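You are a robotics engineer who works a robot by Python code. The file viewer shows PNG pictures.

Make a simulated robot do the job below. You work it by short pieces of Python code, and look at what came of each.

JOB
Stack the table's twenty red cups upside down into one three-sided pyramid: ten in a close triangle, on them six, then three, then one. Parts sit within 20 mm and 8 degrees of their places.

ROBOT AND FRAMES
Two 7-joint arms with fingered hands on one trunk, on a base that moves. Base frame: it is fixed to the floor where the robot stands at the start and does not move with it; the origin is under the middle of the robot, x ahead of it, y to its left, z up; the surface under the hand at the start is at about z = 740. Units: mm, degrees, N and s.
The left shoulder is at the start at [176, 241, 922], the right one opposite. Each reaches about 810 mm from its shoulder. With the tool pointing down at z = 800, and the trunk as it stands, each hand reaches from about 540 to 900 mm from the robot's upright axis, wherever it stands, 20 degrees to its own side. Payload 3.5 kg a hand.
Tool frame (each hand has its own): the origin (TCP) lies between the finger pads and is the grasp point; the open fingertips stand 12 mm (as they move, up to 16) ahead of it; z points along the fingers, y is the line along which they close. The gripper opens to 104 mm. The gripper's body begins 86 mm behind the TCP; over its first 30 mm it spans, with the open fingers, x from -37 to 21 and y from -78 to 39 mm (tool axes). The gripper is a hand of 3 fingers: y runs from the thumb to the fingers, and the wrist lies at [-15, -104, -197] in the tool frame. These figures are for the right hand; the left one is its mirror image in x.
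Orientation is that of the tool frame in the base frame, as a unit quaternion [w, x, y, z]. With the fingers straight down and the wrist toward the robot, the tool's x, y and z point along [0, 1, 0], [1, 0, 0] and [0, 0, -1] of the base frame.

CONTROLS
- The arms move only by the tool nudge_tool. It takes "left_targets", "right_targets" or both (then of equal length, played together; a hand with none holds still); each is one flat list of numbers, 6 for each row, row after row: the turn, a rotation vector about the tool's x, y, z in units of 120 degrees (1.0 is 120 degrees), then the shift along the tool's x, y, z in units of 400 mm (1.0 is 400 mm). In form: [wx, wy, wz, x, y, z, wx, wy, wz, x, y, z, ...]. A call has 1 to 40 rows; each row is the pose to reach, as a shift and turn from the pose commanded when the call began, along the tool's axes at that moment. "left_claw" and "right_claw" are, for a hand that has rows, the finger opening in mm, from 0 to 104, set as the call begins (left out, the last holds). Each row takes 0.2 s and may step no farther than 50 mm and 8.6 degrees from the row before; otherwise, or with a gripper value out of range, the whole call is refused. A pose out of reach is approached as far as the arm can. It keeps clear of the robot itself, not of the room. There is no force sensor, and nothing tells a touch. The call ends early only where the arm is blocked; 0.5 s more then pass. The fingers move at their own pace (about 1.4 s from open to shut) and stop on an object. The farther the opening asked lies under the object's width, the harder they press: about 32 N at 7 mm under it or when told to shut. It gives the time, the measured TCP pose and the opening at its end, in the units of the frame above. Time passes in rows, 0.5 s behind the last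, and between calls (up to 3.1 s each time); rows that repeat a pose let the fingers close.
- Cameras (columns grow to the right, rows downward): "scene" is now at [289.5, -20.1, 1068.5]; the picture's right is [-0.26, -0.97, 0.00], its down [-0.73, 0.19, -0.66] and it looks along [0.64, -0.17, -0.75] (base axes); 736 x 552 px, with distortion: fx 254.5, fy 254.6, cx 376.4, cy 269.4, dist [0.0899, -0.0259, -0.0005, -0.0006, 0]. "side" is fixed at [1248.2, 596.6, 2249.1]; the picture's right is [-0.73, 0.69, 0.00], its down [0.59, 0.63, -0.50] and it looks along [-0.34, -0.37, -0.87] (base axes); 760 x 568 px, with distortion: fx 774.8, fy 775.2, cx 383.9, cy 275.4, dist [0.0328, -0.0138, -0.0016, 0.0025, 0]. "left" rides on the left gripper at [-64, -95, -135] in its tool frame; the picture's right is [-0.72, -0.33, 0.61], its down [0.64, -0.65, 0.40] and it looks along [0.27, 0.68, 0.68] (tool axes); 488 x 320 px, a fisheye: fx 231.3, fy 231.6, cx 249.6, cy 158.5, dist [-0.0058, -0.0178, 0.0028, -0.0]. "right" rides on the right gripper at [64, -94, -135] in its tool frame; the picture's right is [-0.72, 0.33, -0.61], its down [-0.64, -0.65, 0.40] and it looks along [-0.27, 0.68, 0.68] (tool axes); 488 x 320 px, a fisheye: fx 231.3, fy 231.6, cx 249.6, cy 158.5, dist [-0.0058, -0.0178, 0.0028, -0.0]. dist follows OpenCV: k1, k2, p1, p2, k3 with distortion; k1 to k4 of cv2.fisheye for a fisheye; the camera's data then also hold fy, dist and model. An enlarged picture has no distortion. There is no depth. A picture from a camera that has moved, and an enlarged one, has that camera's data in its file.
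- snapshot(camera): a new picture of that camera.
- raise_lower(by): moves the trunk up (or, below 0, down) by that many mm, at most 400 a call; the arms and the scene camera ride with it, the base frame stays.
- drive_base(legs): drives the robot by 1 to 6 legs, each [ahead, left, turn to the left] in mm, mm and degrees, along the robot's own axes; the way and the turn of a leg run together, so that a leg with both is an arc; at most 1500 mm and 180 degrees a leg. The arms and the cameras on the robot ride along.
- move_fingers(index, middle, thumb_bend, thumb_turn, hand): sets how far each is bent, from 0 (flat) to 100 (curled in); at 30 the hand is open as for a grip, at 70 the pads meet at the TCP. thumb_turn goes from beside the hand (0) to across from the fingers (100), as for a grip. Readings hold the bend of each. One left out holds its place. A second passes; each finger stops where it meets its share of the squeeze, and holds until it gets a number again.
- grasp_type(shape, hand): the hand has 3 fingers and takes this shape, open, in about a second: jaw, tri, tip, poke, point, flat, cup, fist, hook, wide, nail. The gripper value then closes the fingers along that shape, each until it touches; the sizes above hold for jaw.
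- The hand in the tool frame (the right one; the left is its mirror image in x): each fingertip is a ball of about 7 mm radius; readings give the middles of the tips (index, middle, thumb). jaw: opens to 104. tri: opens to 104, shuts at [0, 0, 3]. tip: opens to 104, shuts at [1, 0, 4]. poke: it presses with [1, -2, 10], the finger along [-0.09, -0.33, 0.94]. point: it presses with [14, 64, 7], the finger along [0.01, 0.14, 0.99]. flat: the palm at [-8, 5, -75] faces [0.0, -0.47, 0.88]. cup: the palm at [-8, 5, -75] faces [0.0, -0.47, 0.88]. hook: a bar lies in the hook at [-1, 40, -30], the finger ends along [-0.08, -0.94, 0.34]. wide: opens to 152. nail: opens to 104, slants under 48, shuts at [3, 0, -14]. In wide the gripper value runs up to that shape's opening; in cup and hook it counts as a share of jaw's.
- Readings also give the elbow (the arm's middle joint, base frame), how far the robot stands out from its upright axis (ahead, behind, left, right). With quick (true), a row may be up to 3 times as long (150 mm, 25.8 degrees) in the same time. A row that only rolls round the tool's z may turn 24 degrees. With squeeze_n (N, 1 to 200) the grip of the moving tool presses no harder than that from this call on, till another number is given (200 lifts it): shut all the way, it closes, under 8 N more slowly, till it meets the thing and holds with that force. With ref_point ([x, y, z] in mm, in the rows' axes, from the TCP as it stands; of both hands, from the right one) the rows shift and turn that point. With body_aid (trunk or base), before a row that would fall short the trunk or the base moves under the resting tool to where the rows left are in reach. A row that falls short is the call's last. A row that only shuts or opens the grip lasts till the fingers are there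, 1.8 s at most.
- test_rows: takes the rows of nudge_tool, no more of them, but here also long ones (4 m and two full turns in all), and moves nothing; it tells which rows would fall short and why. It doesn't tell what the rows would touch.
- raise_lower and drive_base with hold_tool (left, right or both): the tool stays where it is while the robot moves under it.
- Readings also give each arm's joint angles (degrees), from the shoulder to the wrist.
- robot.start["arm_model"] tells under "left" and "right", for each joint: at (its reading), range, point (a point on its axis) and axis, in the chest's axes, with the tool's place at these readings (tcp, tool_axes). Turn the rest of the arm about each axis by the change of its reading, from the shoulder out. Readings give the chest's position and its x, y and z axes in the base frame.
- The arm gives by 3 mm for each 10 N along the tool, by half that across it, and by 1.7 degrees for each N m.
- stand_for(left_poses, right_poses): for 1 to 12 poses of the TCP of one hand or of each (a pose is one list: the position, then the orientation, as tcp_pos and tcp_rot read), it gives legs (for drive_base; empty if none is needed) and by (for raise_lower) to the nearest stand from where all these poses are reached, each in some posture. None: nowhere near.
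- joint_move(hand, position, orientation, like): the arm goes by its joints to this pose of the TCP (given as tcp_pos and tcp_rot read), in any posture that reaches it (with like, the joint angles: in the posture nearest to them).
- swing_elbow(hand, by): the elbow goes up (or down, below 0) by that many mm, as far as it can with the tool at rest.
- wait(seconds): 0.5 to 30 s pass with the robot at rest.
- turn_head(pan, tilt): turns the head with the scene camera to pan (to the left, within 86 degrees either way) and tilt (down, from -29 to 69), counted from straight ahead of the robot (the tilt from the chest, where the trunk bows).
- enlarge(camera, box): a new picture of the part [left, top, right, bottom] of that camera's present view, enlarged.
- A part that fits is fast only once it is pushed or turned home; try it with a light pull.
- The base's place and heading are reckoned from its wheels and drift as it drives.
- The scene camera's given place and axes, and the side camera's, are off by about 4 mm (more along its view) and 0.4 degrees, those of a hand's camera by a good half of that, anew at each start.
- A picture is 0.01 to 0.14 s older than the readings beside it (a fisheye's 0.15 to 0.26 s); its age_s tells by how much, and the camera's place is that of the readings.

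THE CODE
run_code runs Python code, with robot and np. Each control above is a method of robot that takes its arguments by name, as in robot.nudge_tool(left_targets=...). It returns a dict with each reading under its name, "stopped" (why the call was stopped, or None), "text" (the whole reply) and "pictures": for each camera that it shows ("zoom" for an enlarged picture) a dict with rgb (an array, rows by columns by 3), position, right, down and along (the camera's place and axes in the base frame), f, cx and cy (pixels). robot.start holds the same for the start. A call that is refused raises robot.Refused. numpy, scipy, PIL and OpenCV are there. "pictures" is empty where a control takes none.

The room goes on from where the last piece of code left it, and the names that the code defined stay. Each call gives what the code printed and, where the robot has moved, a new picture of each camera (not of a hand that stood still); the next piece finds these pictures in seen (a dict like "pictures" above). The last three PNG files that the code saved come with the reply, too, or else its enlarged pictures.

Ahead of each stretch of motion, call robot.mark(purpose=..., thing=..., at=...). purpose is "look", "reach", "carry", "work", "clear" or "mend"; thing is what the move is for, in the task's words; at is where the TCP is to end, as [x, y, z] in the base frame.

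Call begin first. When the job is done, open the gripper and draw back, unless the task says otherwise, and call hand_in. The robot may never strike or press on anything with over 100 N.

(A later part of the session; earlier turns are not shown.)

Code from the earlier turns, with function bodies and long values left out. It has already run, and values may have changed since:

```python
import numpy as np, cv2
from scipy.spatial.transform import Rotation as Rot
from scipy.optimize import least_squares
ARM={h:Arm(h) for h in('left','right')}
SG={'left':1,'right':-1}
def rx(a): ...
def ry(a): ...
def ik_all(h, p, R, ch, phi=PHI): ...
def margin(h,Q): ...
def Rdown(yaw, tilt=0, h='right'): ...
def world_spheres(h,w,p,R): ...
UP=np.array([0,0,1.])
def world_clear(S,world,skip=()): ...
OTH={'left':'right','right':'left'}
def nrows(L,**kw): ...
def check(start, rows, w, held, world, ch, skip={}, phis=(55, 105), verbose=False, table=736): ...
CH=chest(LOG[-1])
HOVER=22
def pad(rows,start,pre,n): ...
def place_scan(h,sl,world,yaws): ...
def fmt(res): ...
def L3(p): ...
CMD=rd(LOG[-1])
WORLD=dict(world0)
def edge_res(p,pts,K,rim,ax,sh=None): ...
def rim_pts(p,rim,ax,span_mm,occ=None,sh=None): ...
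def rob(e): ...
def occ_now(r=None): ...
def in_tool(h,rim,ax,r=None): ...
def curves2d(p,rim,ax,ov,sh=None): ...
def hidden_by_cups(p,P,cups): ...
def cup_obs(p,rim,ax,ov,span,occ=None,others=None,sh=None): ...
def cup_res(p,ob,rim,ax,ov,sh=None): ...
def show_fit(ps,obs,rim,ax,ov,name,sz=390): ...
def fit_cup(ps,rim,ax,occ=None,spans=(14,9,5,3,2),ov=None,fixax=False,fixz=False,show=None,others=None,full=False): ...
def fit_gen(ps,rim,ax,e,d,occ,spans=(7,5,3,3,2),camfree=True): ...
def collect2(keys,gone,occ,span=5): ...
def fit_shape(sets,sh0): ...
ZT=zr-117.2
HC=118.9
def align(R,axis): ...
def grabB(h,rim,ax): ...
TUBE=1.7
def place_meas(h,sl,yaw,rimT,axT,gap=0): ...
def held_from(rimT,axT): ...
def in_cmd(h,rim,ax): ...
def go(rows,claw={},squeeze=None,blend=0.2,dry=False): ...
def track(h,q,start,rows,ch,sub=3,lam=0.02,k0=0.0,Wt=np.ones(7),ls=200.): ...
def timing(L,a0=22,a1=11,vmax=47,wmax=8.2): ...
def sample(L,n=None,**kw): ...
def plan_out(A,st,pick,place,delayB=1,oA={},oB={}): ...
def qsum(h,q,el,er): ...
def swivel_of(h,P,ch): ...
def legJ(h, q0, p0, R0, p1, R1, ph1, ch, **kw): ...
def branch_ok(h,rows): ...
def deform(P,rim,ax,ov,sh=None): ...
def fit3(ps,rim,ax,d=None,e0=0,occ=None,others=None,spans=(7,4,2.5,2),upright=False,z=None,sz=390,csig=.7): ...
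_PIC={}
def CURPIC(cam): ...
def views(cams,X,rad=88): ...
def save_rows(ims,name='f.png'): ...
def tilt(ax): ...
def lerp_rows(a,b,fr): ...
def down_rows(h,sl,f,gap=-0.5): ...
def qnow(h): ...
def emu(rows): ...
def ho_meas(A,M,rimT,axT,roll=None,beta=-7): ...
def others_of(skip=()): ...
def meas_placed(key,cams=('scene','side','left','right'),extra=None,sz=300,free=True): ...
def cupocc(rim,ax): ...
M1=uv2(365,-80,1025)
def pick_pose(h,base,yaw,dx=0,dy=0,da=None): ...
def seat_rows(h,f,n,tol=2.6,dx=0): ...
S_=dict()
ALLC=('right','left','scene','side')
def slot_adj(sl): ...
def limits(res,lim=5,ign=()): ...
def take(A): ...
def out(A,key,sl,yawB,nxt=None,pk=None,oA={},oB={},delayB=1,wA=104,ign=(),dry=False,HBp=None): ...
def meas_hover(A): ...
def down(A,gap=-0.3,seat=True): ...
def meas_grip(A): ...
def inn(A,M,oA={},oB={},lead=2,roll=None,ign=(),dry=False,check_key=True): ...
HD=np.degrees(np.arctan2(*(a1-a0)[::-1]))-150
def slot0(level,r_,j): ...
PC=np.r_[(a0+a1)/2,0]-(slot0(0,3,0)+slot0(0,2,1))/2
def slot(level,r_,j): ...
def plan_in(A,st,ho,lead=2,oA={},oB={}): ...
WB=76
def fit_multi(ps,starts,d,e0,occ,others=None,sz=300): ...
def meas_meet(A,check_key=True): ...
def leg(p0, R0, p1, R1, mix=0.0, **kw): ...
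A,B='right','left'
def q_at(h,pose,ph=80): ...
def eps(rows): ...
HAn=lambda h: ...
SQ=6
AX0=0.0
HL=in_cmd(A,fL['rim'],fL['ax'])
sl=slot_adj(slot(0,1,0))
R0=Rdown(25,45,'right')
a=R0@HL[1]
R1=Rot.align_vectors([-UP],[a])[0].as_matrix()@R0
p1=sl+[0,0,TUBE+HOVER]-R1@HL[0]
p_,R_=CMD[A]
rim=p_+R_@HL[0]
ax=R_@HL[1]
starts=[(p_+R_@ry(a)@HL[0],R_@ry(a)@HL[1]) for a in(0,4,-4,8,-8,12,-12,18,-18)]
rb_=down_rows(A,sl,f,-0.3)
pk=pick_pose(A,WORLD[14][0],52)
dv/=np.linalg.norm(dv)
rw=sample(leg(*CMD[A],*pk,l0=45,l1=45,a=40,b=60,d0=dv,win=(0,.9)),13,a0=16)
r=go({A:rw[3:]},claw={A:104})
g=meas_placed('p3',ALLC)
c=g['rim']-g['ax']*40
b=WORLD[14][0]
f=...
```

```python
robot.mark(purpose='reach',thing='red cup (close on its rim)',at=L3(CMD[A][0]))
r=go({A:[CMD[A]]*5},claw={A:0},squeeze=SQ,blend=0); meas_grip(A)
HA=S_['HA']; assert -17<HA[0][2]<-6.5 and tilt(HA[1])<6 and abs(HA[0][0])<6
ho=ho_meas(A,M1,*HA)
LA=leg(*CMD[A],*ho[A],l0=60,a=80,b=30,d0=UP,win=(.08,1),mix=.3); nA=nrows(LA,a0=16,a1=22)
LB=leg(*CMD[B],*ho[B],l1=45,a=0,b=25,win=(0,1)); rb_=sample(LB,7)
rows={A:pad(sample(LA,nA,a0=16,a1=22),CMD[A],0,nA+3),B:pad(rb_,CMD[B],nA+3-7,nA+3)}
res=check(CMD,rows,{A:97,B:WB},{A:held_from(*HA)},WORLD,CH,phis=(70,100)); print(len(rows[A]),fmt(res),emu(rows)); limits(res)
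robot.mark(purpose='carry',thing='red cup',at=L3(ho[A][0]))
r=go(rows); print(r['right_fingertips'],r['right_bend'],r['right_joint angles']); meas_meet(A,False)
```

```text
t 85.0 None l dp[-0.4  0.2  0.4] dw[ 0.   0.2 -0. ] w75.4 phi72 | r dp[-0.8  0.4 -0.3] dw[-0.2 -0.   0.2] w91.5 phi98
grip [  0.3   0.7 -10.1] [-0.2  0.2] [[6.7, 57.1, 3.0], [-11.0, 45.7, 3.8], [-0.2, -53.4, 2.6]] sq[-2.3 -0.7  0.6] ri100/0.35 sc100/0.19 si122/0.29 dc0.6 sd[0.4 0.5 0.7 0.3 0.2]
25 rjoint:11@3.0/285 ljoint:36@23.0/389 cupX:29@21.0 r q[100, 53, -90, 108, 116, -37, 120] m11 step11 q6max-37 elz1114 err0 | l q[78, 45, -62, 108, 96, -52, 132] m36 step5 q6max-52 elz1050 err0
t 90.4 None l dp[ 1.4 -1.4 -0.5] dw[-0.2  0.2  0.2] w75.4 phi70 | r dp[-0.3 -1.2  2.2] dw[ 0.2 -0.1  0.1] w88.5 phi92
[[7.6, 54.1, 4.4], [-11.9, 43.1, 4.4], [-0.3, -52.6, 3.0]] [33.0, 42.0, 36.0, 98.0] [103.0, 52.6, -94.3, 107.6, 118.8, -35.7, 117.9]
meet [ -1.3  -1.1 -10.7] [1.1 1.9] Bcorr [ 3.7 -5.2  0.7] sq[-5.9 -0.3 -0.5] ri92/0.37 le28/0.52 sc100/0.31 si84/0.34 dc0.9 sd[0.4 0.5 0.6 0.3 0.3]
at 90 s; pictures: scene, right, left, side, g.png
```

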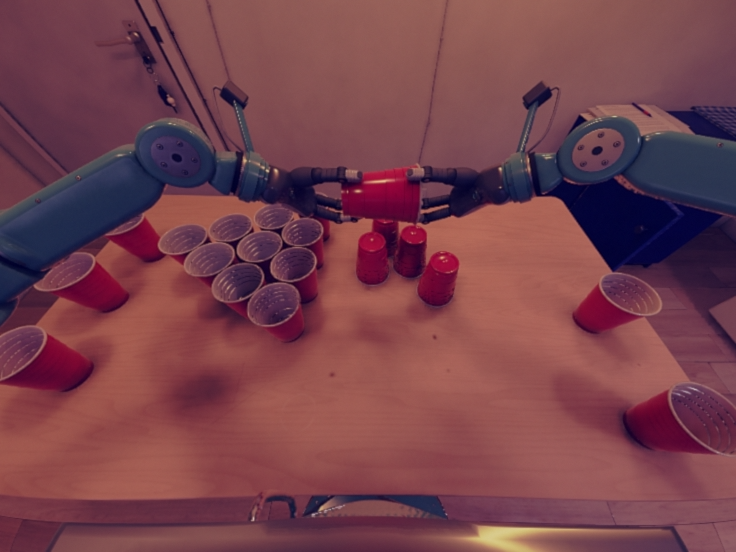

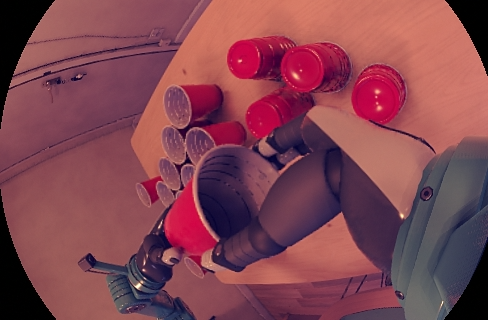

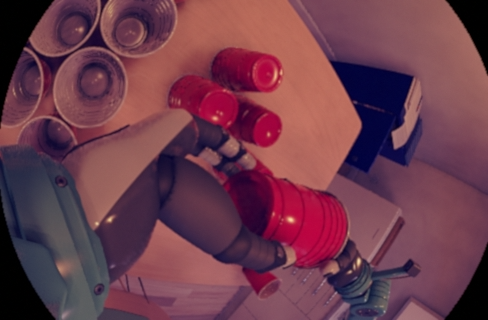

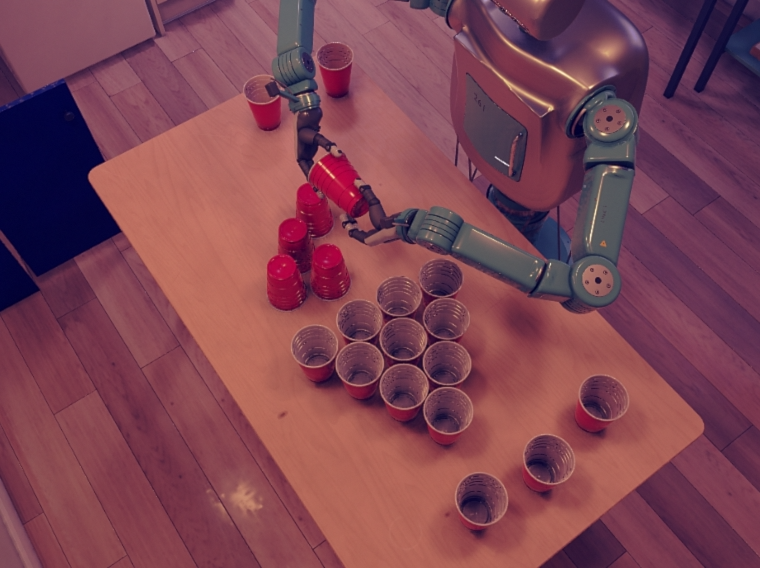

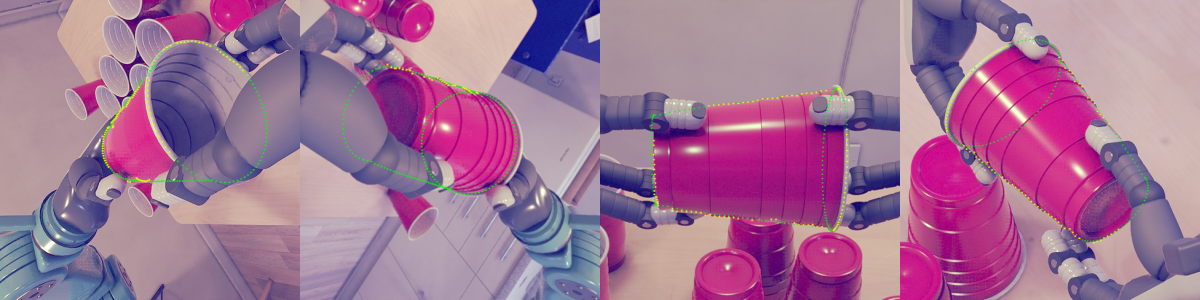

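```python
WB=80
open('/workdir/cyc5.py','w').write('''
def take(A):
    B=OTH[A]; f=S_['fA']; tB=grabB(B,f['rim'],f['ax']); d=CMD[B][1].T@(tB[0]-CMD[B][0]); w=Rot.from_matrix(CMD[B][1].T@tB[1]).as_rotvec(degrees=True)
    assert np.linalg.norm(d)<12 and np.linalg.norm(w)<7,(d,w)
    robot.mark(purpose='reach',thing='red cup (take it by its base)',at=L3(tB[0]))
    if np.linalg.norm(d)>8: go({B:lerp_rows(CMD[B],tB,[.7,1])}); rows=[CMD[B]]*3
    elif (np.abs(d)>[2,2,3]).any() or np.linalg.norm(w)>2.5: rows=[tB]*5
    else: rows=[CMD[B]]*3
    r=go({B:rows},claw={B:0},squeeze=SQ,blend=0)
    assert 52<r[B+'_width']<66,r[B+'_width']
    p_,R_=CMD[A]; g=fit3(views(ALLC,f['rim']-f['ax']*55),f['rim'],f['ax'],R_[:,1],-5,occ_now(),spans=(6,3,2),sz=300)
    S_['HB']=in_cmd(B,g['rim'],g['ax']); b=S_['HB'][0]-S_['HB'][1]*117.2; print('took base',b,S_['HB'][1][:2]*57.3,r[B+'_fingertips'],g['info'])
    assert abs(b[0]-1.6*SG[B])<6 and abs(b[1])<6 and -32<b[2]<-17
def meas_hover(A):
    B=OTH[A]; HB=S_['HB']; sl=S_['sl']; nxt=S_['nxt']; p_,R_=CMD[B]; rim=p_+R_@HB[0]; ax=R_@HB[1]; occ=occ_now()
    starts=[(p_+R_@rx(b)@ry(a)@HB[0],R_@rx(b)@ry(a)@HB[1]) for a in(0,5,-5,10,-10) for b in(0,5,-5)]
    f=S_['fB']=fit_multi(views(ALLC,rim-ax*55),starts,R_[:,1],-5,occ,others_of()); ims=[f['im']]
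    print('hover',f['rim']-sl,f['ax'][:2]*57.3,'inhand',in_cmd(B,f['rim'],f['ax'])[0],f['info'])
    if nxt is not None:
        b=WORLD[nxt][0]; g=S_['fA']=fit3(views((A,'scene','side'),b+[0,0,65]),b+[0,0,117.2],UP,None,0,np.vstack([occ,cupocc(f['rim'],f['ax'])]),others_of((nxt,)),spans=(5,3,2),sz=300); ims.append(g['im'])
        print('pick',in_cmd(A,g['rim'],g['ax'])[0],g['rim']-b,g['ax'][:2]*57.3,g['info'])
    S_['ims']=ims; save_rows(ims)
def seat_rows(h,f,n,dx=0):
    t,_=in_cmd(h,f['rim'],f['ax']); d=t-[AX0*SG[h]+dx,-.5,-10.5]; d=d*(np.abs(d)>[2,3,1.8])
    return [(CMD[h][0]+CMD[h][1]@d,CMD[h][1])]*n
def down_rows(h,sl,f,gap=-0.5):
    rimT,axT=in_cmd(h,f['rim'],f['ax']); R0=CMD[h][1]; a=R0@axT; R=Rot.align_vectors([-UP],[a])[0].as_matrix()@R0
    rim0=CMD[h][0]+R0@rimT; rim1=sl+[0,0,TUBE+gap]; rv=Rot.from_matrix(R@R0.T).as_rotvec(); out=[]
    for fl,fz in [(.55,.12),(1,.42),(1,.74),(1,.93),(1,1)]:
        Rr=Rot.from_rotvec(rv*fl).as_matrix()@R0; c=rim0+(rim1-rim0)*[fl,fl,fz]; out.append((c-Rr@rimT,Rr))
    return out
MA=dict(mix=.3)
''')
exec(open('/workdir/cyc5.py').read())
print(slot(0,1,1),slot_adj(slot(0,1,1)),place_scan(B,slot_adj(slot(0,1,1)),WORLD,range(-40,21,10)))
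take(A)
out(A,'p4',slot(0,1,1),-10,15,pick_pose(A,WORLD[15][0],0),oB=MA)
```

```text
[ 671.7 -169.8  737.9] [ 671.3 -168.7  737.9] [(-40, 18, 38), (-30, 20, 35), (-20, 20, 32), (-10, 17, 29), (0, 12, 25), (10, 9, 21), (20, 8, 17)]
t 91.8 None l dp[0.5 1.7 1.4] dw[-0.1  0.   0.2] w58.5 phi71 | r dp[-0.4 -1.   1.9] dw[ 0.2 -0.1  0.2] w87.7 phi92
took base [  2.   -1.9 -24.9] [-0.3  0.4] [[-5.9, 35.8, 4.8], [11.2, 35.6, 3.8], [-0.5, -37.6, 2.8]] sq[-7.7 -0.2 -0.4] ri91/0.50 le54/0.78 sc100/0.29 si84/0.32 dc0.8 sd[0.4 0.5 0.5 0.3 0.3]
OUT 21 rjoint:31@17.0/369 ljoint:28@18.5/428 lhand:26@21.0/p1 cupX:34@4.0 lcup:11@19.0/p3
r q[99, 95, -105, 109, 77, -38, 12] m31 step8 q6max-35 elz1121 err0 | l q[99, 5, -102, 96, 49, -80, 96] m28 step5 q6max-52 elz1056 err0
t 97.3 None l dp[-1.6 -2.4 -1.1] dw[0.1 0.1 0. ] w55.0 phi97 | r dp[0.4 0.1 2.2] dw[ 0.1 -0.2  0.1] w101.4 phi100
hover [-1.8 -1.8 19.3] [-1.1 -0.6] inhand [-0.3 -2.2 96.4] sq[-7.5 -0.8  0.6] le75/0.22 sc80/0.13 si53/0.26 dc1.5 sd[0.5 0.5 0.8 0.4 0.8]
pick [-1.8 -0.4 -8.4] [  0.1  -1.8 115.5] [ 0.4 -0.2] ri105/0.35 sc137/0.35 si121/0.29 dc0.7 sd[0.4 0.5 0.6 0.2 0.2]
at 97 s; pictures: scene, right, left, side, f.png
```

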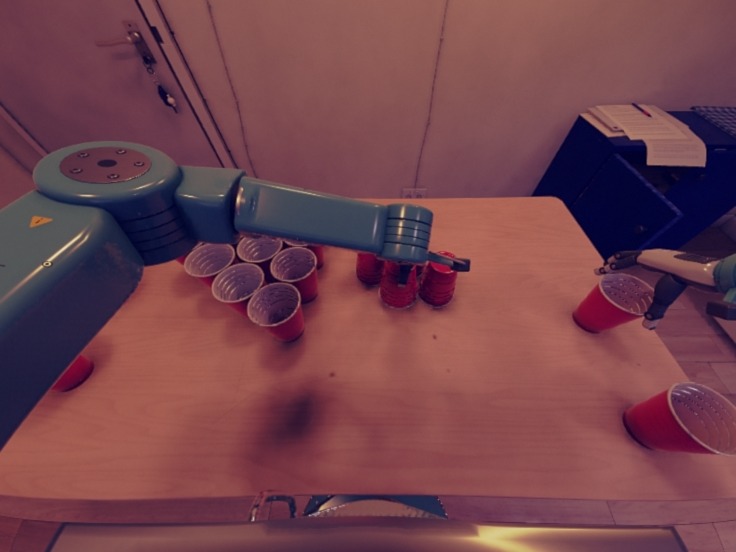

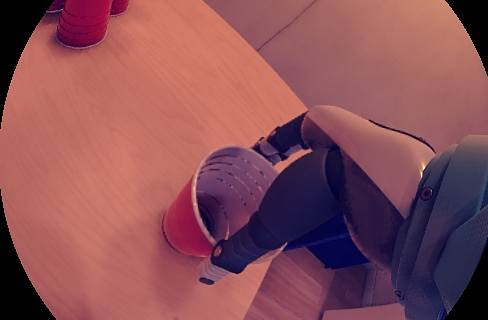

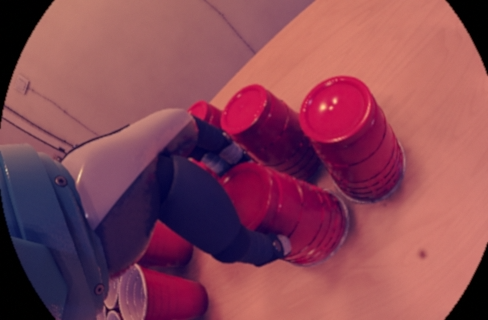

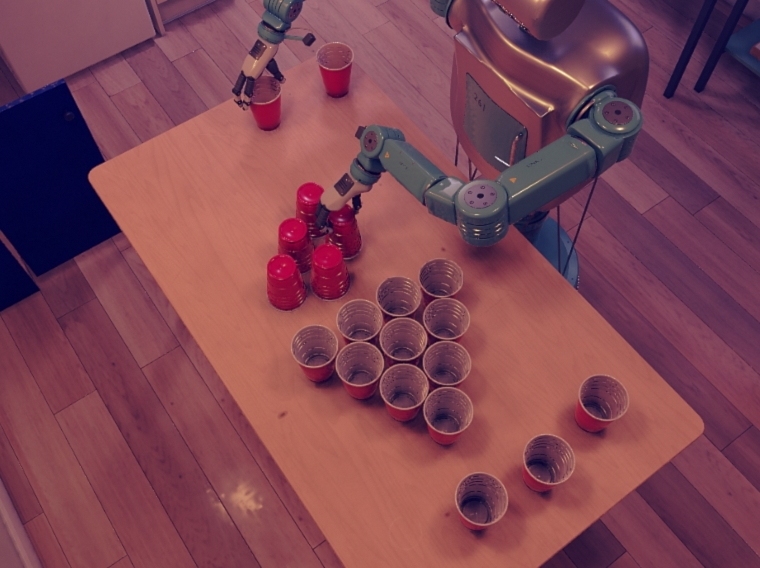

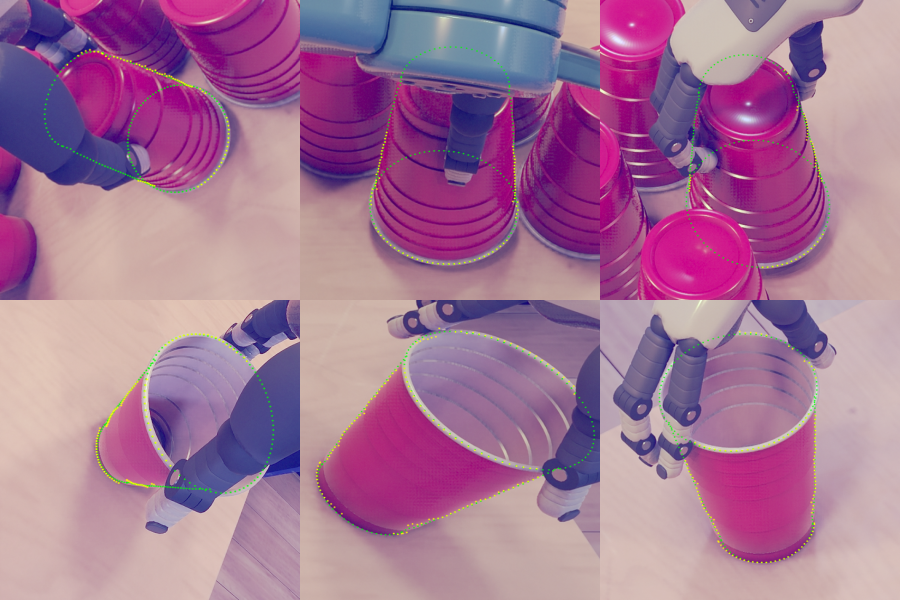

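```python
src=open('/workdir/cyc4.py').read()
i0=src.index('def out(');i1=src.index('def meas_hover');i2=src.index('def inn(');i3=src.index('def meas_meet')
new=src[i0:i1].replace(",squeeze=SQ); assert 54<","); assert 50<")+src[i2:i3].replace(",squeeze=SQ)",")")
new+=open('/workdir/cyc5.py').read().split('def meas_hover')[0].replace('squeeze=SQ','squeeze=SQB')
open('/workdir/cyc6.py','w').write(new); exec(new); SQB=5
down(A)
inn(A,M1,oA=MA)
```

```text
t 98.8 None l dp[-0.2 -0.2  1.5] dw[-0.1  0.1  0. ] w56.0 phi97 | r dp[-0.8 -1.4  1. ] dw[0.1 0.1 0.1] w91.1 phi101
grip [ -0.2  -0.1 -11.8] [0.3 0.9] [[6.3, 55.2, 4.1], [-11.4, 47.1, 4.1], [0.2, -57.1, 3.3]] sq[-2.4 -0.8  0.3] ri103/0.57 sc134/0.38 si117/0.23 dc0.8 sd[0.4 0.6 0.7 0.3 0.2]
IN 21 rjoint:31@4.5/369 ljoint:28@0.5/435 lhand:19@0.5/p1 cupX:22@16.5
r q[97, 52, -87, 107, 114, -39, 121] m31 step11 q6max-37 elz1115 err0 | l q[80, 46, -64, 108, 95, -51, 133] m27 step4 q6max-51 elz1057 err0
t 104.3 None l dp[-0.1 -0.   0.9] dw[-0.  -0.3 -0.3] w80.7 phi72 | r dp[ 0.   0.5 -0.8] dw[ 0.  0. -0.] w84.7 phi90
meet [ -2.1   0.1 -10. ] [-0.2  0.5] Bcorr [ 1.3  1.1 -1.9] sq[-6.9  0.4 -0.6] ri89/0.51 le45/0.72 sc111/0.47 si82/0.44 dc1.0 sd[0.5 0.5 0.5 0.4 0.4]
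placed p4 [-0.3  3.6  2.3] [-0.2  0.6] ri0/0.00 le0/0.00 sc130/0.51 si59/0.23 dc0.5 sd[0.6 0.6 1.  0.4 0.5]
at 104 s; pictures: scene, right, left, side, g.png
```

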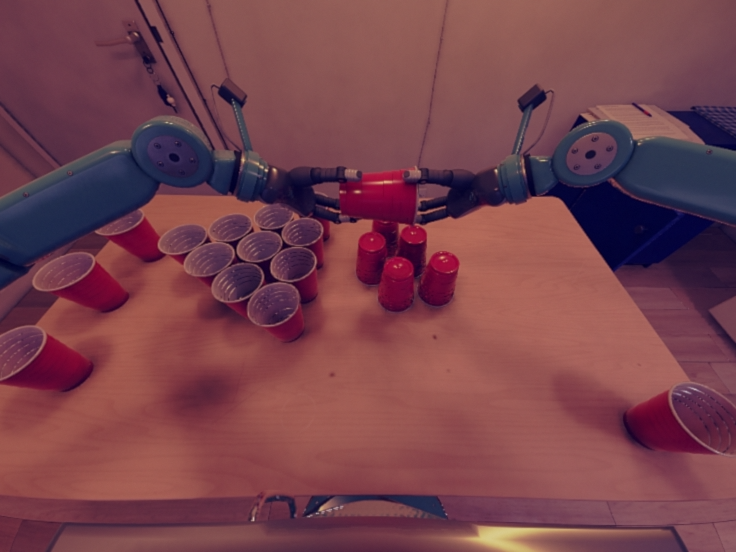

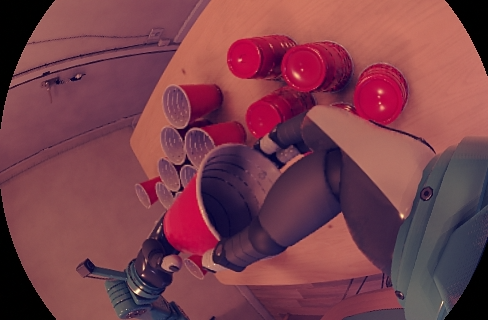

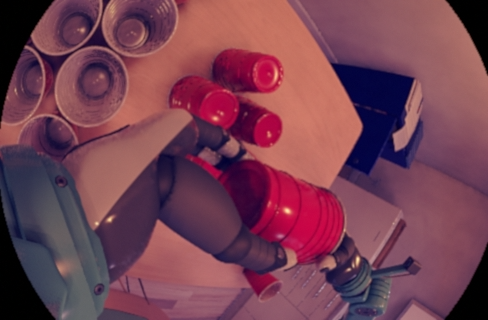

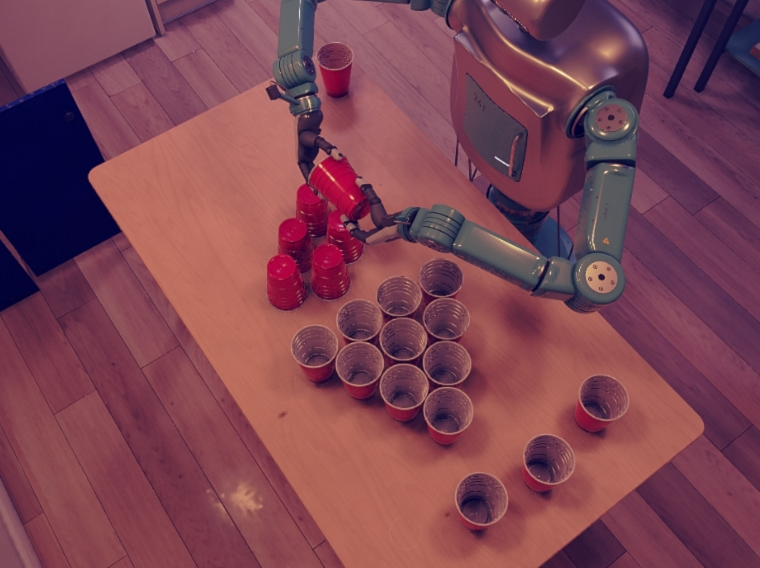

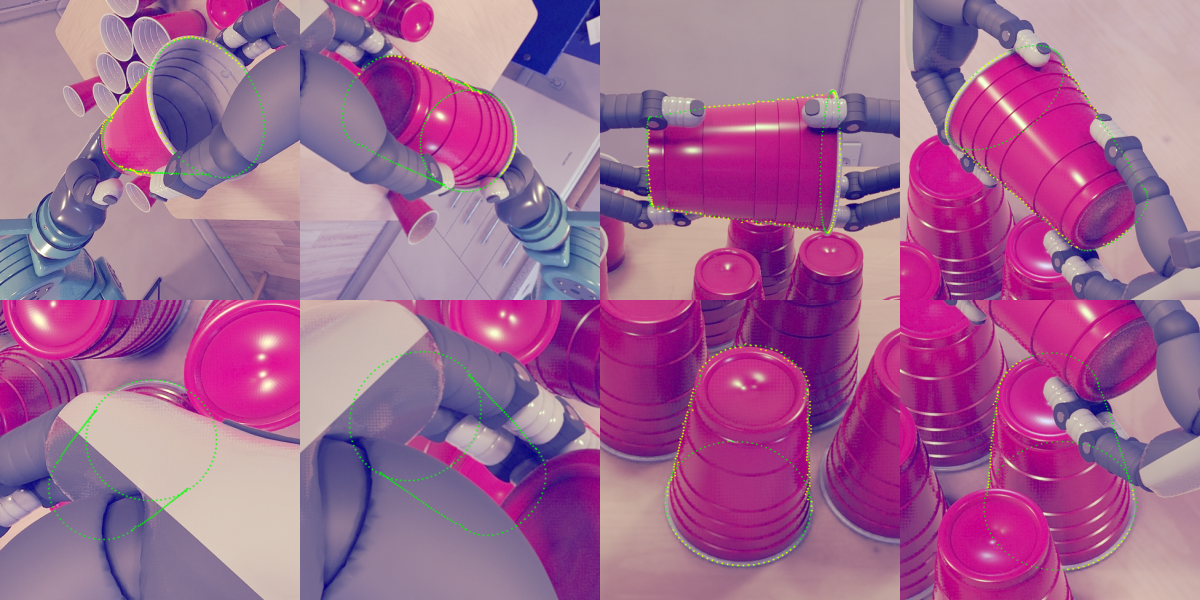

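```python
def emu(rows):
    o=[]
    for h in rows:
        q,el,er=track(h,qnow(h),CMD[h],rows[h],CH); o.append(qsum(h,q,el,er)); S_['emu_'+h]=(margin(h,q).min(),er.max(),np.abs(np.diff(q,axis=0)).max(),q[:,5].max())
    return ' | '.join(o)
_lim=limits
def limits(res,lim=5,ign=()):
    _lim(res,lim,ign)
    for h in ARM:
        m,e,st_,q6=S_['emu_'+h]; assert m>2 and e<2 and st_<22 and q6<-8,(h,m,e,st_,q6)
print(slot(0,1,2),slot_adj(slot(0,1,2)),place_scan(B,slot_adj(slot(0,1,2)),WORLD,range(-30,31,10)))
take(A)
out(A,'p5',slot(0,1,2),5,16,pick_pose(A,WORLD[16][0],25),oB=MA)
```

```text
[668.1 -71.4 737.9] [668.  -67.8 737.9] [(-30, 13, 26), (-20, 12, 26), (-10, 13, 27), (0, 16, 29), (10, 22, 26), (20, 28, 20), (30, 27, 16)]
t 106.2 None l dp[0.  0.5 0.4] dw[ 0.1 -0.3 -0.3] w57.9 phi72 | r dp[ 0.   0.2 -0.6] dw[0.1 0.  0.2] w83.5 phi89
took base [ -0.4  -1.1 -27. ] [1.9 1. ] [[-5.9, 35.5, 3.9], [11.6, 34.8, 4.1], [0.8, -38.5, 2.5]] sq[-8.7  0.5 -0.5] ri89/0.45 le53/0.34 sc105/0.36 si87/0.46 dc1.2 sd[0.4 0.5 0.5 0.3 0.4]
OUT 22 rjoint:13@17.0/292 ljoint:29@18.0/362 lhand:27@22.0/p1 cupX:42@4.0 lcup:13@19.5/p4
r q[108, 133, -111, 126, 105, -52, -49] m13 step15 q6max-38 elz1098 err0 | l q[99, 21, -103, 112, 48, -87, 110] m23 step5 q6max-50 elz1062 err0
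t 115.9 None l dp[0.1 1.1 0.7] dw[-0.1  0.  -0.1] w57.2 phi96 | r dp[-0.6  2.1 -0. ] dw[ 0.  -0.2  0.2] w96.9 phi93
hover [ 0.1  1.  22.1] [ 0.5 -0.1] inhand [ 4.5  1.2 91.8] sq[-5.6 -0.8  0.1] le73/0.23 sc70/0.29 si54/0.19 dc0.7 sd[0.5 0.5 0.9 0.3 0.9]
pick [ -0.4  -1.4 -10.2] [ -0.8  -0.3 116.9] [0.5 0.1] ri102/0.27 sc120/0.22 si94/0.29 dc1.0 sd[0.4 0.5 0.6 0.2 0.3]
at 119 s; pictures: scene, right, left, side, f.png
```

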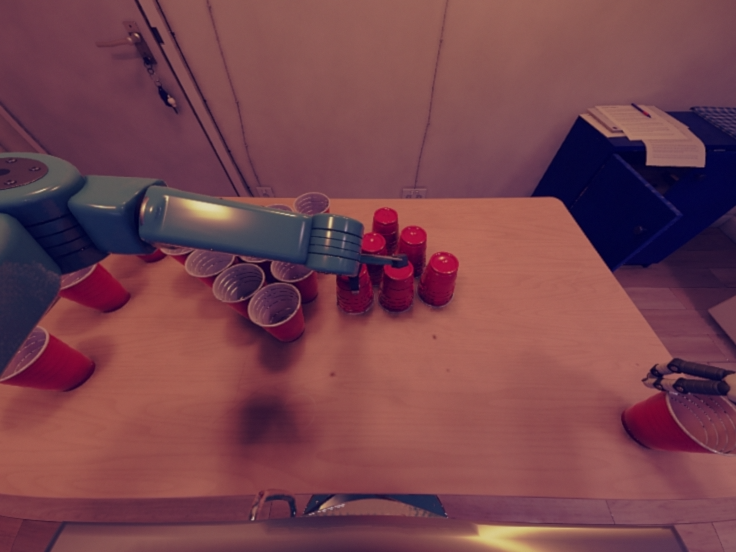

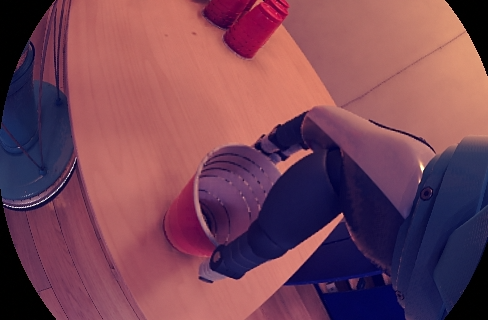

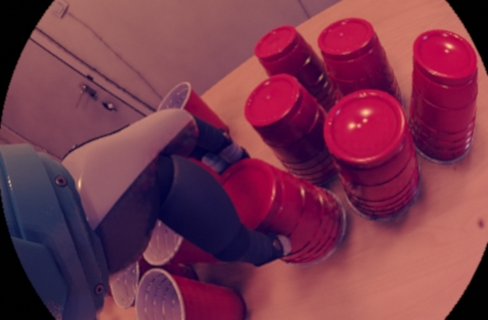

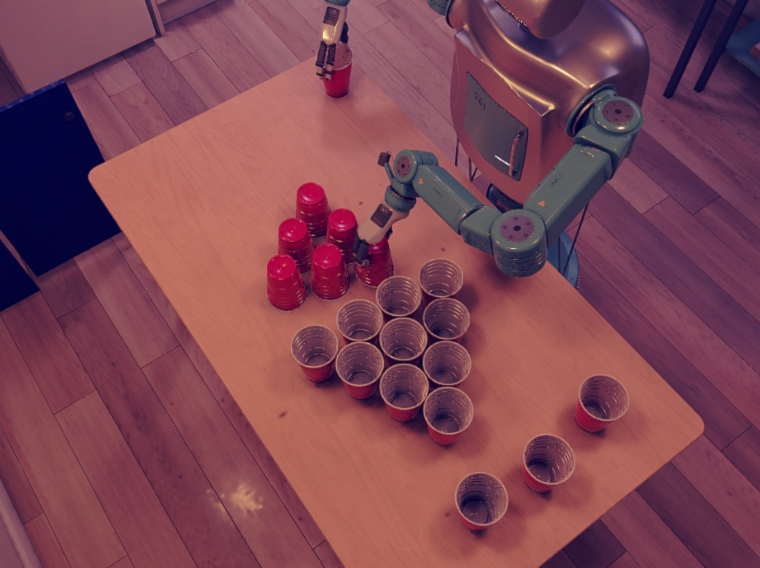

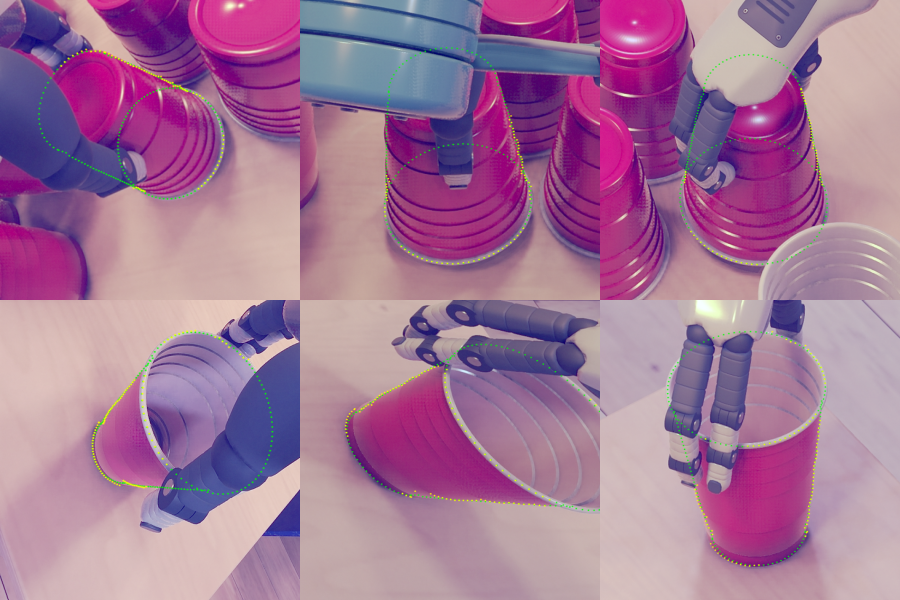

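```python
_PIC.clear(); meas_hover(A)
down(A)
inn(A,M1,oA=MA)
```

```text
hover [ 0.5 -0.5 23.1] [ 1.3 -0.2] inhand [ 2.8  1.5 90.9] sq[-5.  -0.8 -0.1] le71/0.28 sc71/0.32 si52/0.17 dc0.7 sd[0.5 0.5 0.9 0.4 0.9]
pick [ -0.3  -1.4 -10.3] [ -0.8  -0.3 117. ] [0.5 0.1] ri102/0.30 sc121/0.22 si95/0.30 dc1.0 sd[0.4 0.5 0.6 0.2 0.3]
t 124.5 None l dp[ 0.4 -0.8  3.1] dw[-0.1 -0.4 -0.1] w56.5 phi96 | r dp[-0.7  2.   0.1] dw[ 0.  -0.1  0.1] w89.8 phi93
grip [-1.2 -0.6 -9.9] [-0.3  0.4] [[5.6, 56.7, 4.2], [-11.8, 46.3, 3.6], [0.0, -52.6, 2.9]] sq[-1.8 -0.   1. ] ri104/0.26 sc113/0.24 si95/0.30 dc0.8 sd[0.4 0.6 0.6 0.3 0.2]
IN 23 rjoint:10@6.0/282 ljoint:32@1.5/379 lhand:18@0.5/p1 cupX:25@19.0
r q[92, 52, -80, 107, 110, -42, 123] m10 step18 q6max-42 elz1093 err0 | l q[84, 47, -70, 108, 99, -48, 131] m28 step4 q6max-48 elz1072 err0
t 130.6 None l dp[-1.1  0.6 -0.6] dw[ 0.2  0.  -0.1] w78.9 phi76 | r dp[-0.8 -1.4 -2.6] dw[ 0.1  0.2 -0. ] w88.1 phi84
meet [ -4.5  -0.1 -11.1] [1.2 1. ] Bcorr [ 5.7 -0.1  1.6] sq[-6.8 -0.3 -0.8] ri102/0.36 le43/0.26 sc97/0.40 si82/0.33 dc0.9 sd[0.4 0.5 0.5 0.3 0.3]
placed p5 [1.3 2.1 1.8] [ 0.7 -0.1] ri0/0.00 le0/0.00 sc130/0.49 si96/0.33 dc0.4 sd[0.6 0.6 0.9 0.3 0.5]
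at 131 s; pictures: scene, right, left, side, f.png, g.png
```

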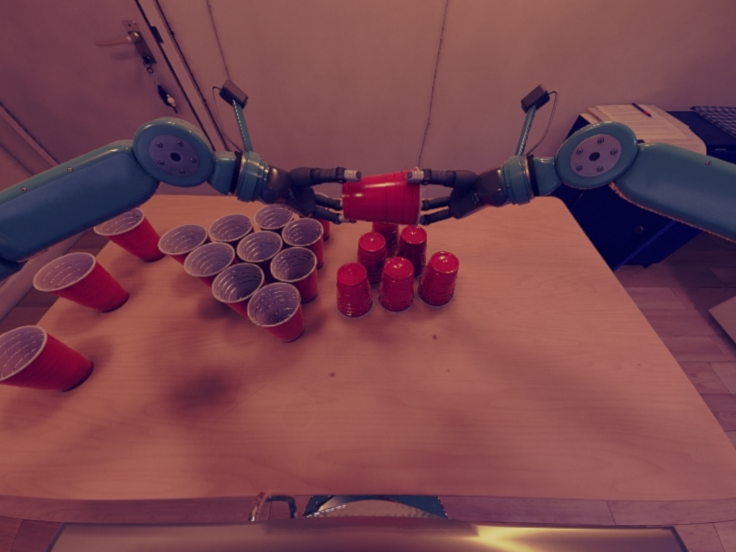

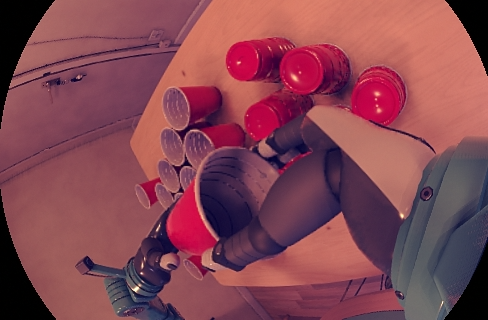

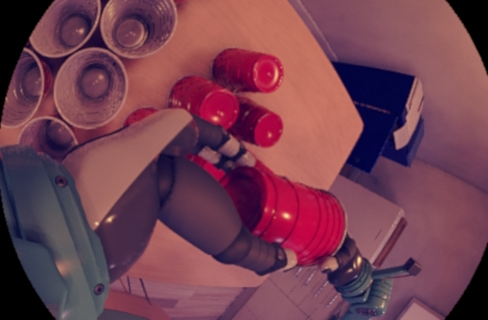

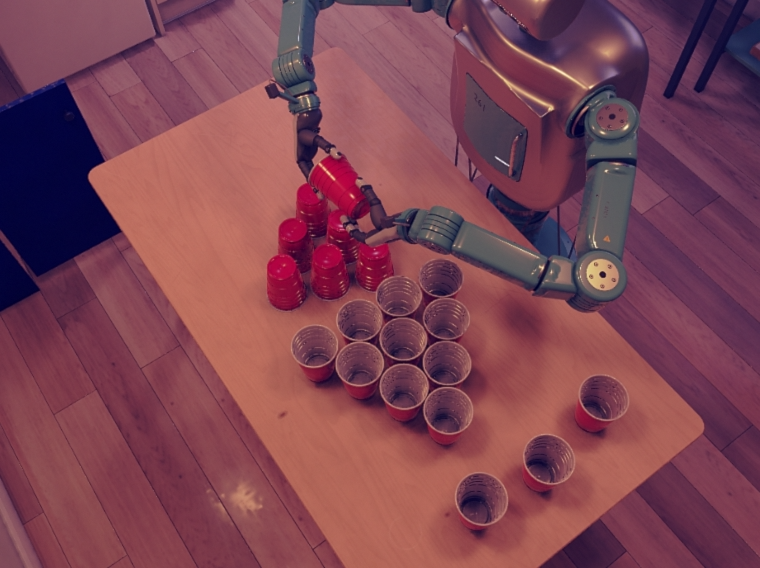

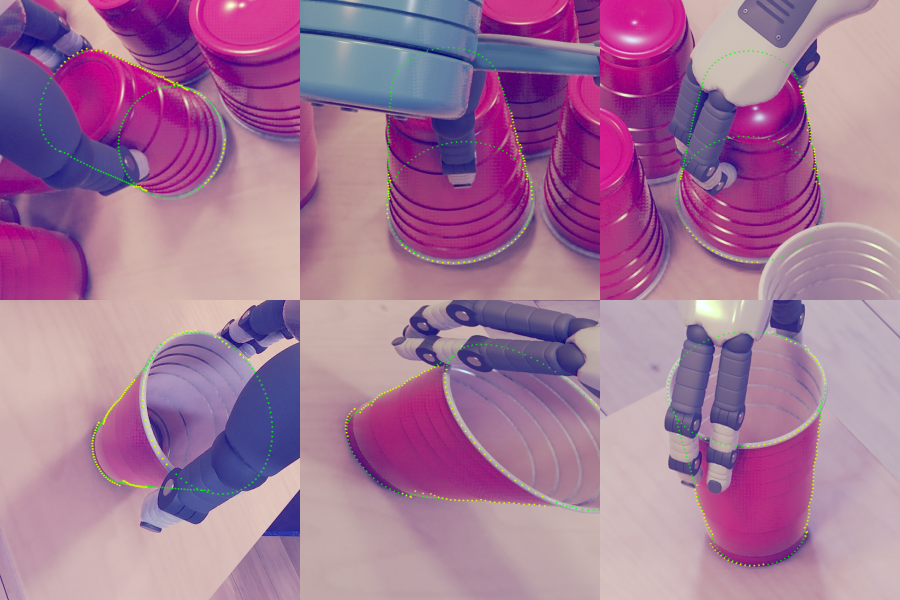

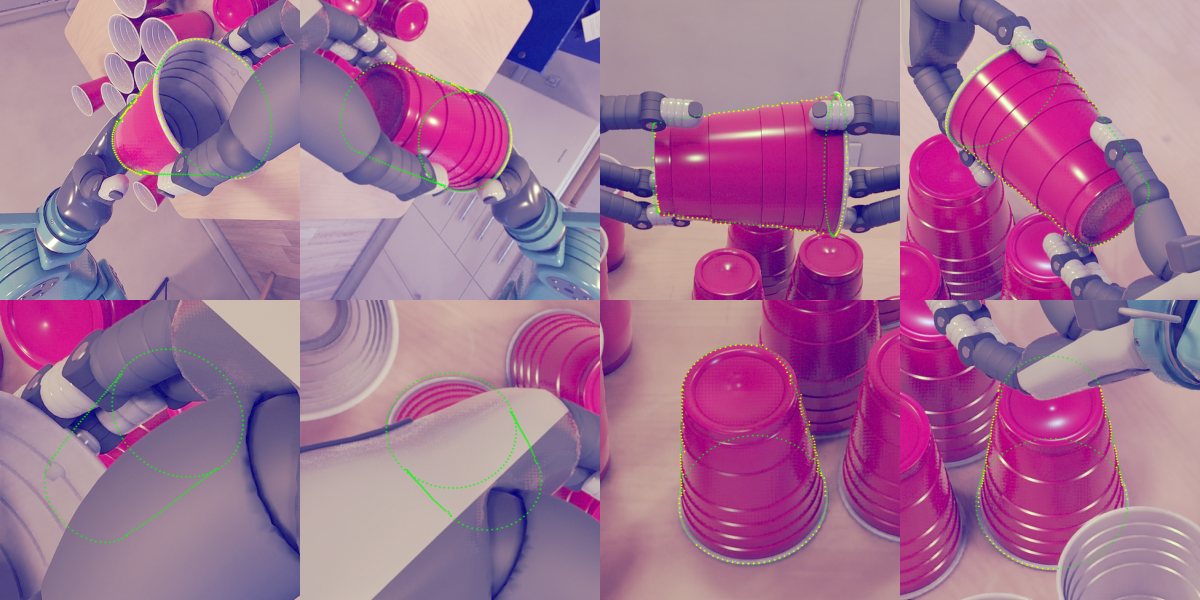

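```python
SLOTOF={'p0':(0,3,0),'p1':(0,2,1),'p2':(0,2,0),'p3':(0,1,0),'p4':(0,1,1),'p5':(0,1,2)}
def refit_layout():
    global PC,HD
    def f(x):
        global PC,HD
        PC=np.r_[x[:2],0];HD=x[2]; return np.concatenate([slot(*v)[:2]-WORLD[k][0][:2] for k,v in SLOTOF.items()])
    r_=least_squares(f,np.r_[PC[:2],HD]); e=f(r_.x).reshape(-1,2); print('layout',PC,round(HD,2),dict(zip(SLOTOF,np.linalg.norm(e,axis=1).round(1).tolist())))
refit_layout()
print(slot(0,0,2),slot_adj(slot(0,0,2)),place_scan(B,slot_adj(slot(0,0,2)),WORLD,range(-30,31,10)))
take(A)
hoS=ho_meas('left',M1,*HAn('left')); waitR=(hoS['right'][0]-hoS['right'][1][:,2]*100,hoS['right'][1])
out(A,'p6',slot(0,0,2),-3,None,waitR,oA=dict(l0=0,l1=0,a=20,b=0),oB=MA,delayB=3)
```

```text
layout [ 673.1 -167.9    0. ] 1.58 {'p0': 0.9, 'p1': 2.7, 'p2': 8.2, 'p3': 0.2, 'p4': 3.1, 'p5': 4.2}
[ 586.5 -121.1  737.9] [ 584.6 -120.   737.9] [(-30, 10, 18), (-20, 10, 20), (-10, 10, 22), (0, 13, 23), (10, 12, 17), (20, 11, 13), (30, 12, 9)]
t 132.0 None l dp[-2.  -1.  -1.8] dw[-0.2 -0.  -0.2] w58.1 phi76 | r dp[-0.5 -1.1 -2. ] dw[0.  0.1 0.1] w87.3 phi84
took base [  2.7  -0.1 -25. ] [-0.2  0.2] [[-6.0, 35.6, 4.6], [11.0, 36.4, 4.0], [-0.1, -36.9, 3.2]] sq[-7.7 -0.3 -0.9] ri88/0.34 le39/0.51 sc104/0.38 si85/0.35 dc0.9 sd[0.4 0.5 0.5 0.3 0.3]
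OUT 22 rjoint:37@3.0/391 ljoint:24@19.0/340 lhand:22@22.0/p4 lcup:11@20.0/p4
r q[87, 62, -74, 104, 122, -50, 107] m37 step1 q6max-43 elz1096 err0 | l q[105, 6, -108, 118, 52, -91, 121] m20 step6 q6max-46 elz1070 err0
t 137.9 None l dp[0.  2.8 0.4] dw[ 0.2 -0.  -0. ] w57.1 phi104 | r dp[1.1 0.2 0.6] dw[ 0.  0. -0.] w99.7 phi83
hover [-0.7  1.7 22.7] [ 0.1 -0.7] inhand [ 3.4 -0.6 93.3] sq[-6.3 -0.4  0.4] ri0/0.00 le73/0.19 sc0/0.00 si50/0.16 dc0.5 sd[0.6 0.6 1.  0.4 1. ]
at 138 s; pictures: scene, right, left, side, f.png
```

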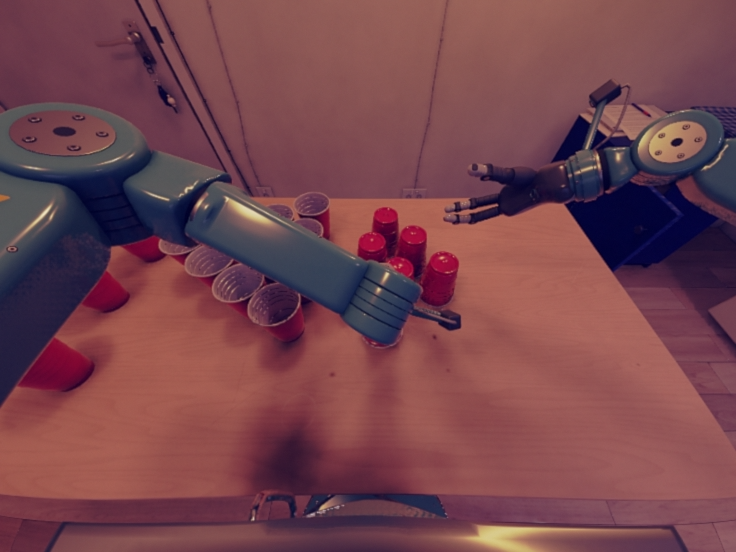

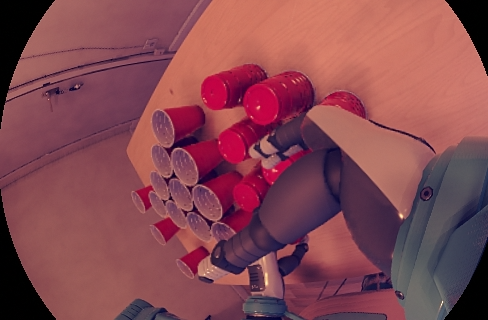

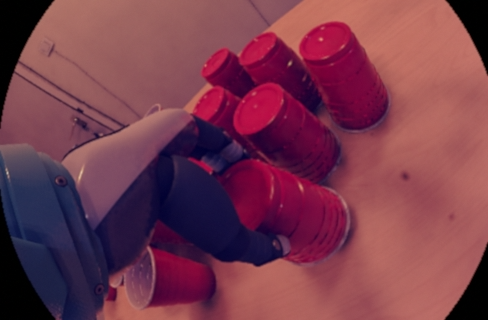

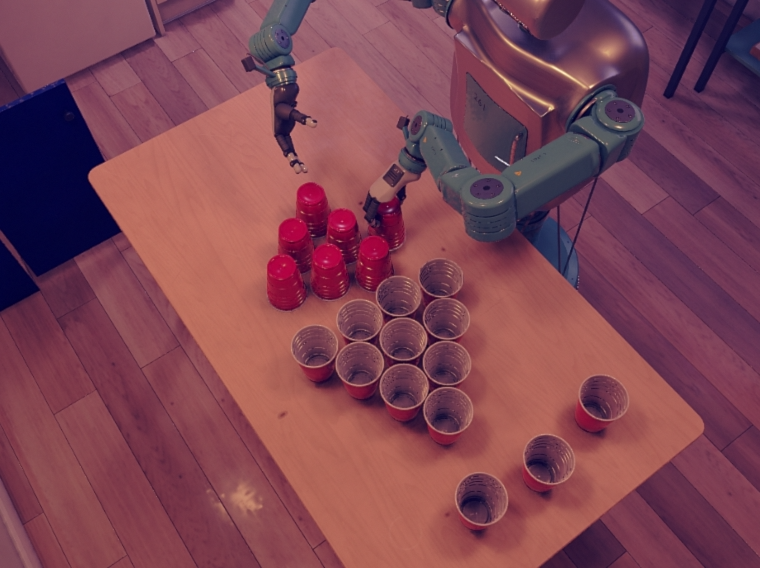

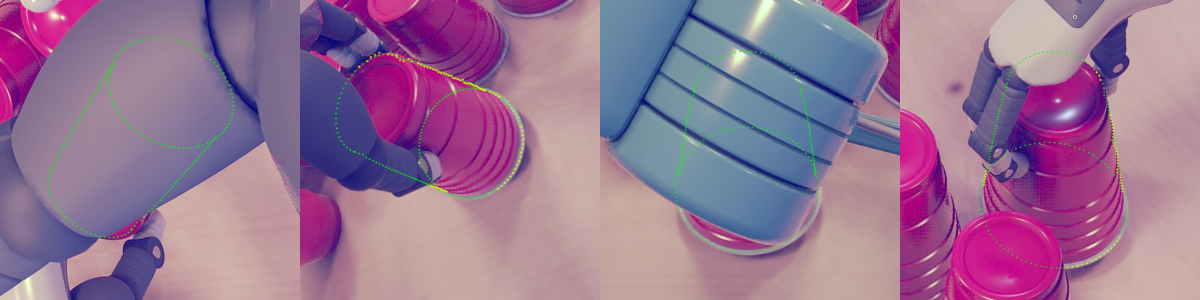

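```python
down(A); SLOTOF['p6']=(0,0,2)
def rack_scan(i,world,yaws,dxs=(0,)):
    o=[]
    for yaw in yaws:
        for dx in dxs:
            p,R=pick_pose('left',world[i][0],yaw,dx); cl=min(world_clear(world_spheres('left',104,p+[0,0,dz],R),world,(i,))[0] for dz in(0,5,10,15))
            m=99
            for dz in(0,130):
                Q,_,_,d=ik_all('left',p+[0,0,dz],R,CH,np.arange(60,115,10.)); m=min(m,margin('left',Q).max() if d<578 else -1)
            if m>6 and cl>-1: o.append((round(min(cl,30),1),yaw,dx,round(m)))
    return o
def without(*ks): return {k:v for k,v in WORLD.items() if k not in ks}
for i,gone in((0,()),(6,()),(9,()),(1,(0,)),(2,(0,)),(3,(6,)),(7,(6,)),(5,(9,)),(8,(9,))):
    o=rack_scan(i,without(*gone),np.arange(-140,141,3),(0,) if not gone else (-3,0,3)); o.sort(reverse=True); print(i,[(float(a),int(b),c,d) for a,b,c,d in o[:7]])
```

```text
t 139.2 None l dp[1.2 0.6 1.7] dw[-0.3 -0.1  0.1] w57.7 phi104 | r dp[0.7 0.3 0.7] dw[0.  0.1 0.1] w99.7 phi83
0 [(16.4, -80, 0, 22), (15.0, -77, 0, 20), (13.4, -83, 0, 23), (12.2, -74, 0, 19), (10.3, -86, 0, 24), (9.4, -71, 0, 18), (7.3, -89, 0, 26)]
6 [(22.4, 37, 0, 24), (19.4, 34, 0, 26), (16.4, 31, 0, 28), (13.5, 28, 0, 30), (10.6, 25, 0, 32), (7.9, 22, 0, 33), (5.2, 19, 0, 35)]
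9 [(20.1, -11, 0, 50), (19.2, -8, 0, 50), (17.2, -14, 0, 50), (16.4, -5, 0, 50), (14.4, -17, 0, 51), (13.7, -2, 0, 50), (11.6, -20, 0, 51)]
1 [(2.9, -92, -3, 44), (2.9, -95, 0, 43), (2.7, -98, 3, 41), (1.7, -53, 3, 33), (1.3, -89, -3, 46), (1.3, -92, 0, 44), (1.1, -56, 3, 34)]
2 [(1.6, -104, 3, 36), (-0.1, -107, 3, 35), (-0.5, -101, 3, 37), (-0.8, -104, 0, 36)]
3 [(-0.7, -98, -3, 34), (-0.8, -101, 0, 31), (-0.9, -104, 3, 29)]
7 [(0.7, -38, -3, 56), (0.6, -41, 0, 56), (0.5, -44, 3, 56)]
5 []
8 [(-0.1, 79, -3, 14), (-0.2, 76, 0, 16), (-0.3, 73, 3, 17), (-1.0, 76, -3, 16)]
at 139 s; pictures: scene, left, side
```

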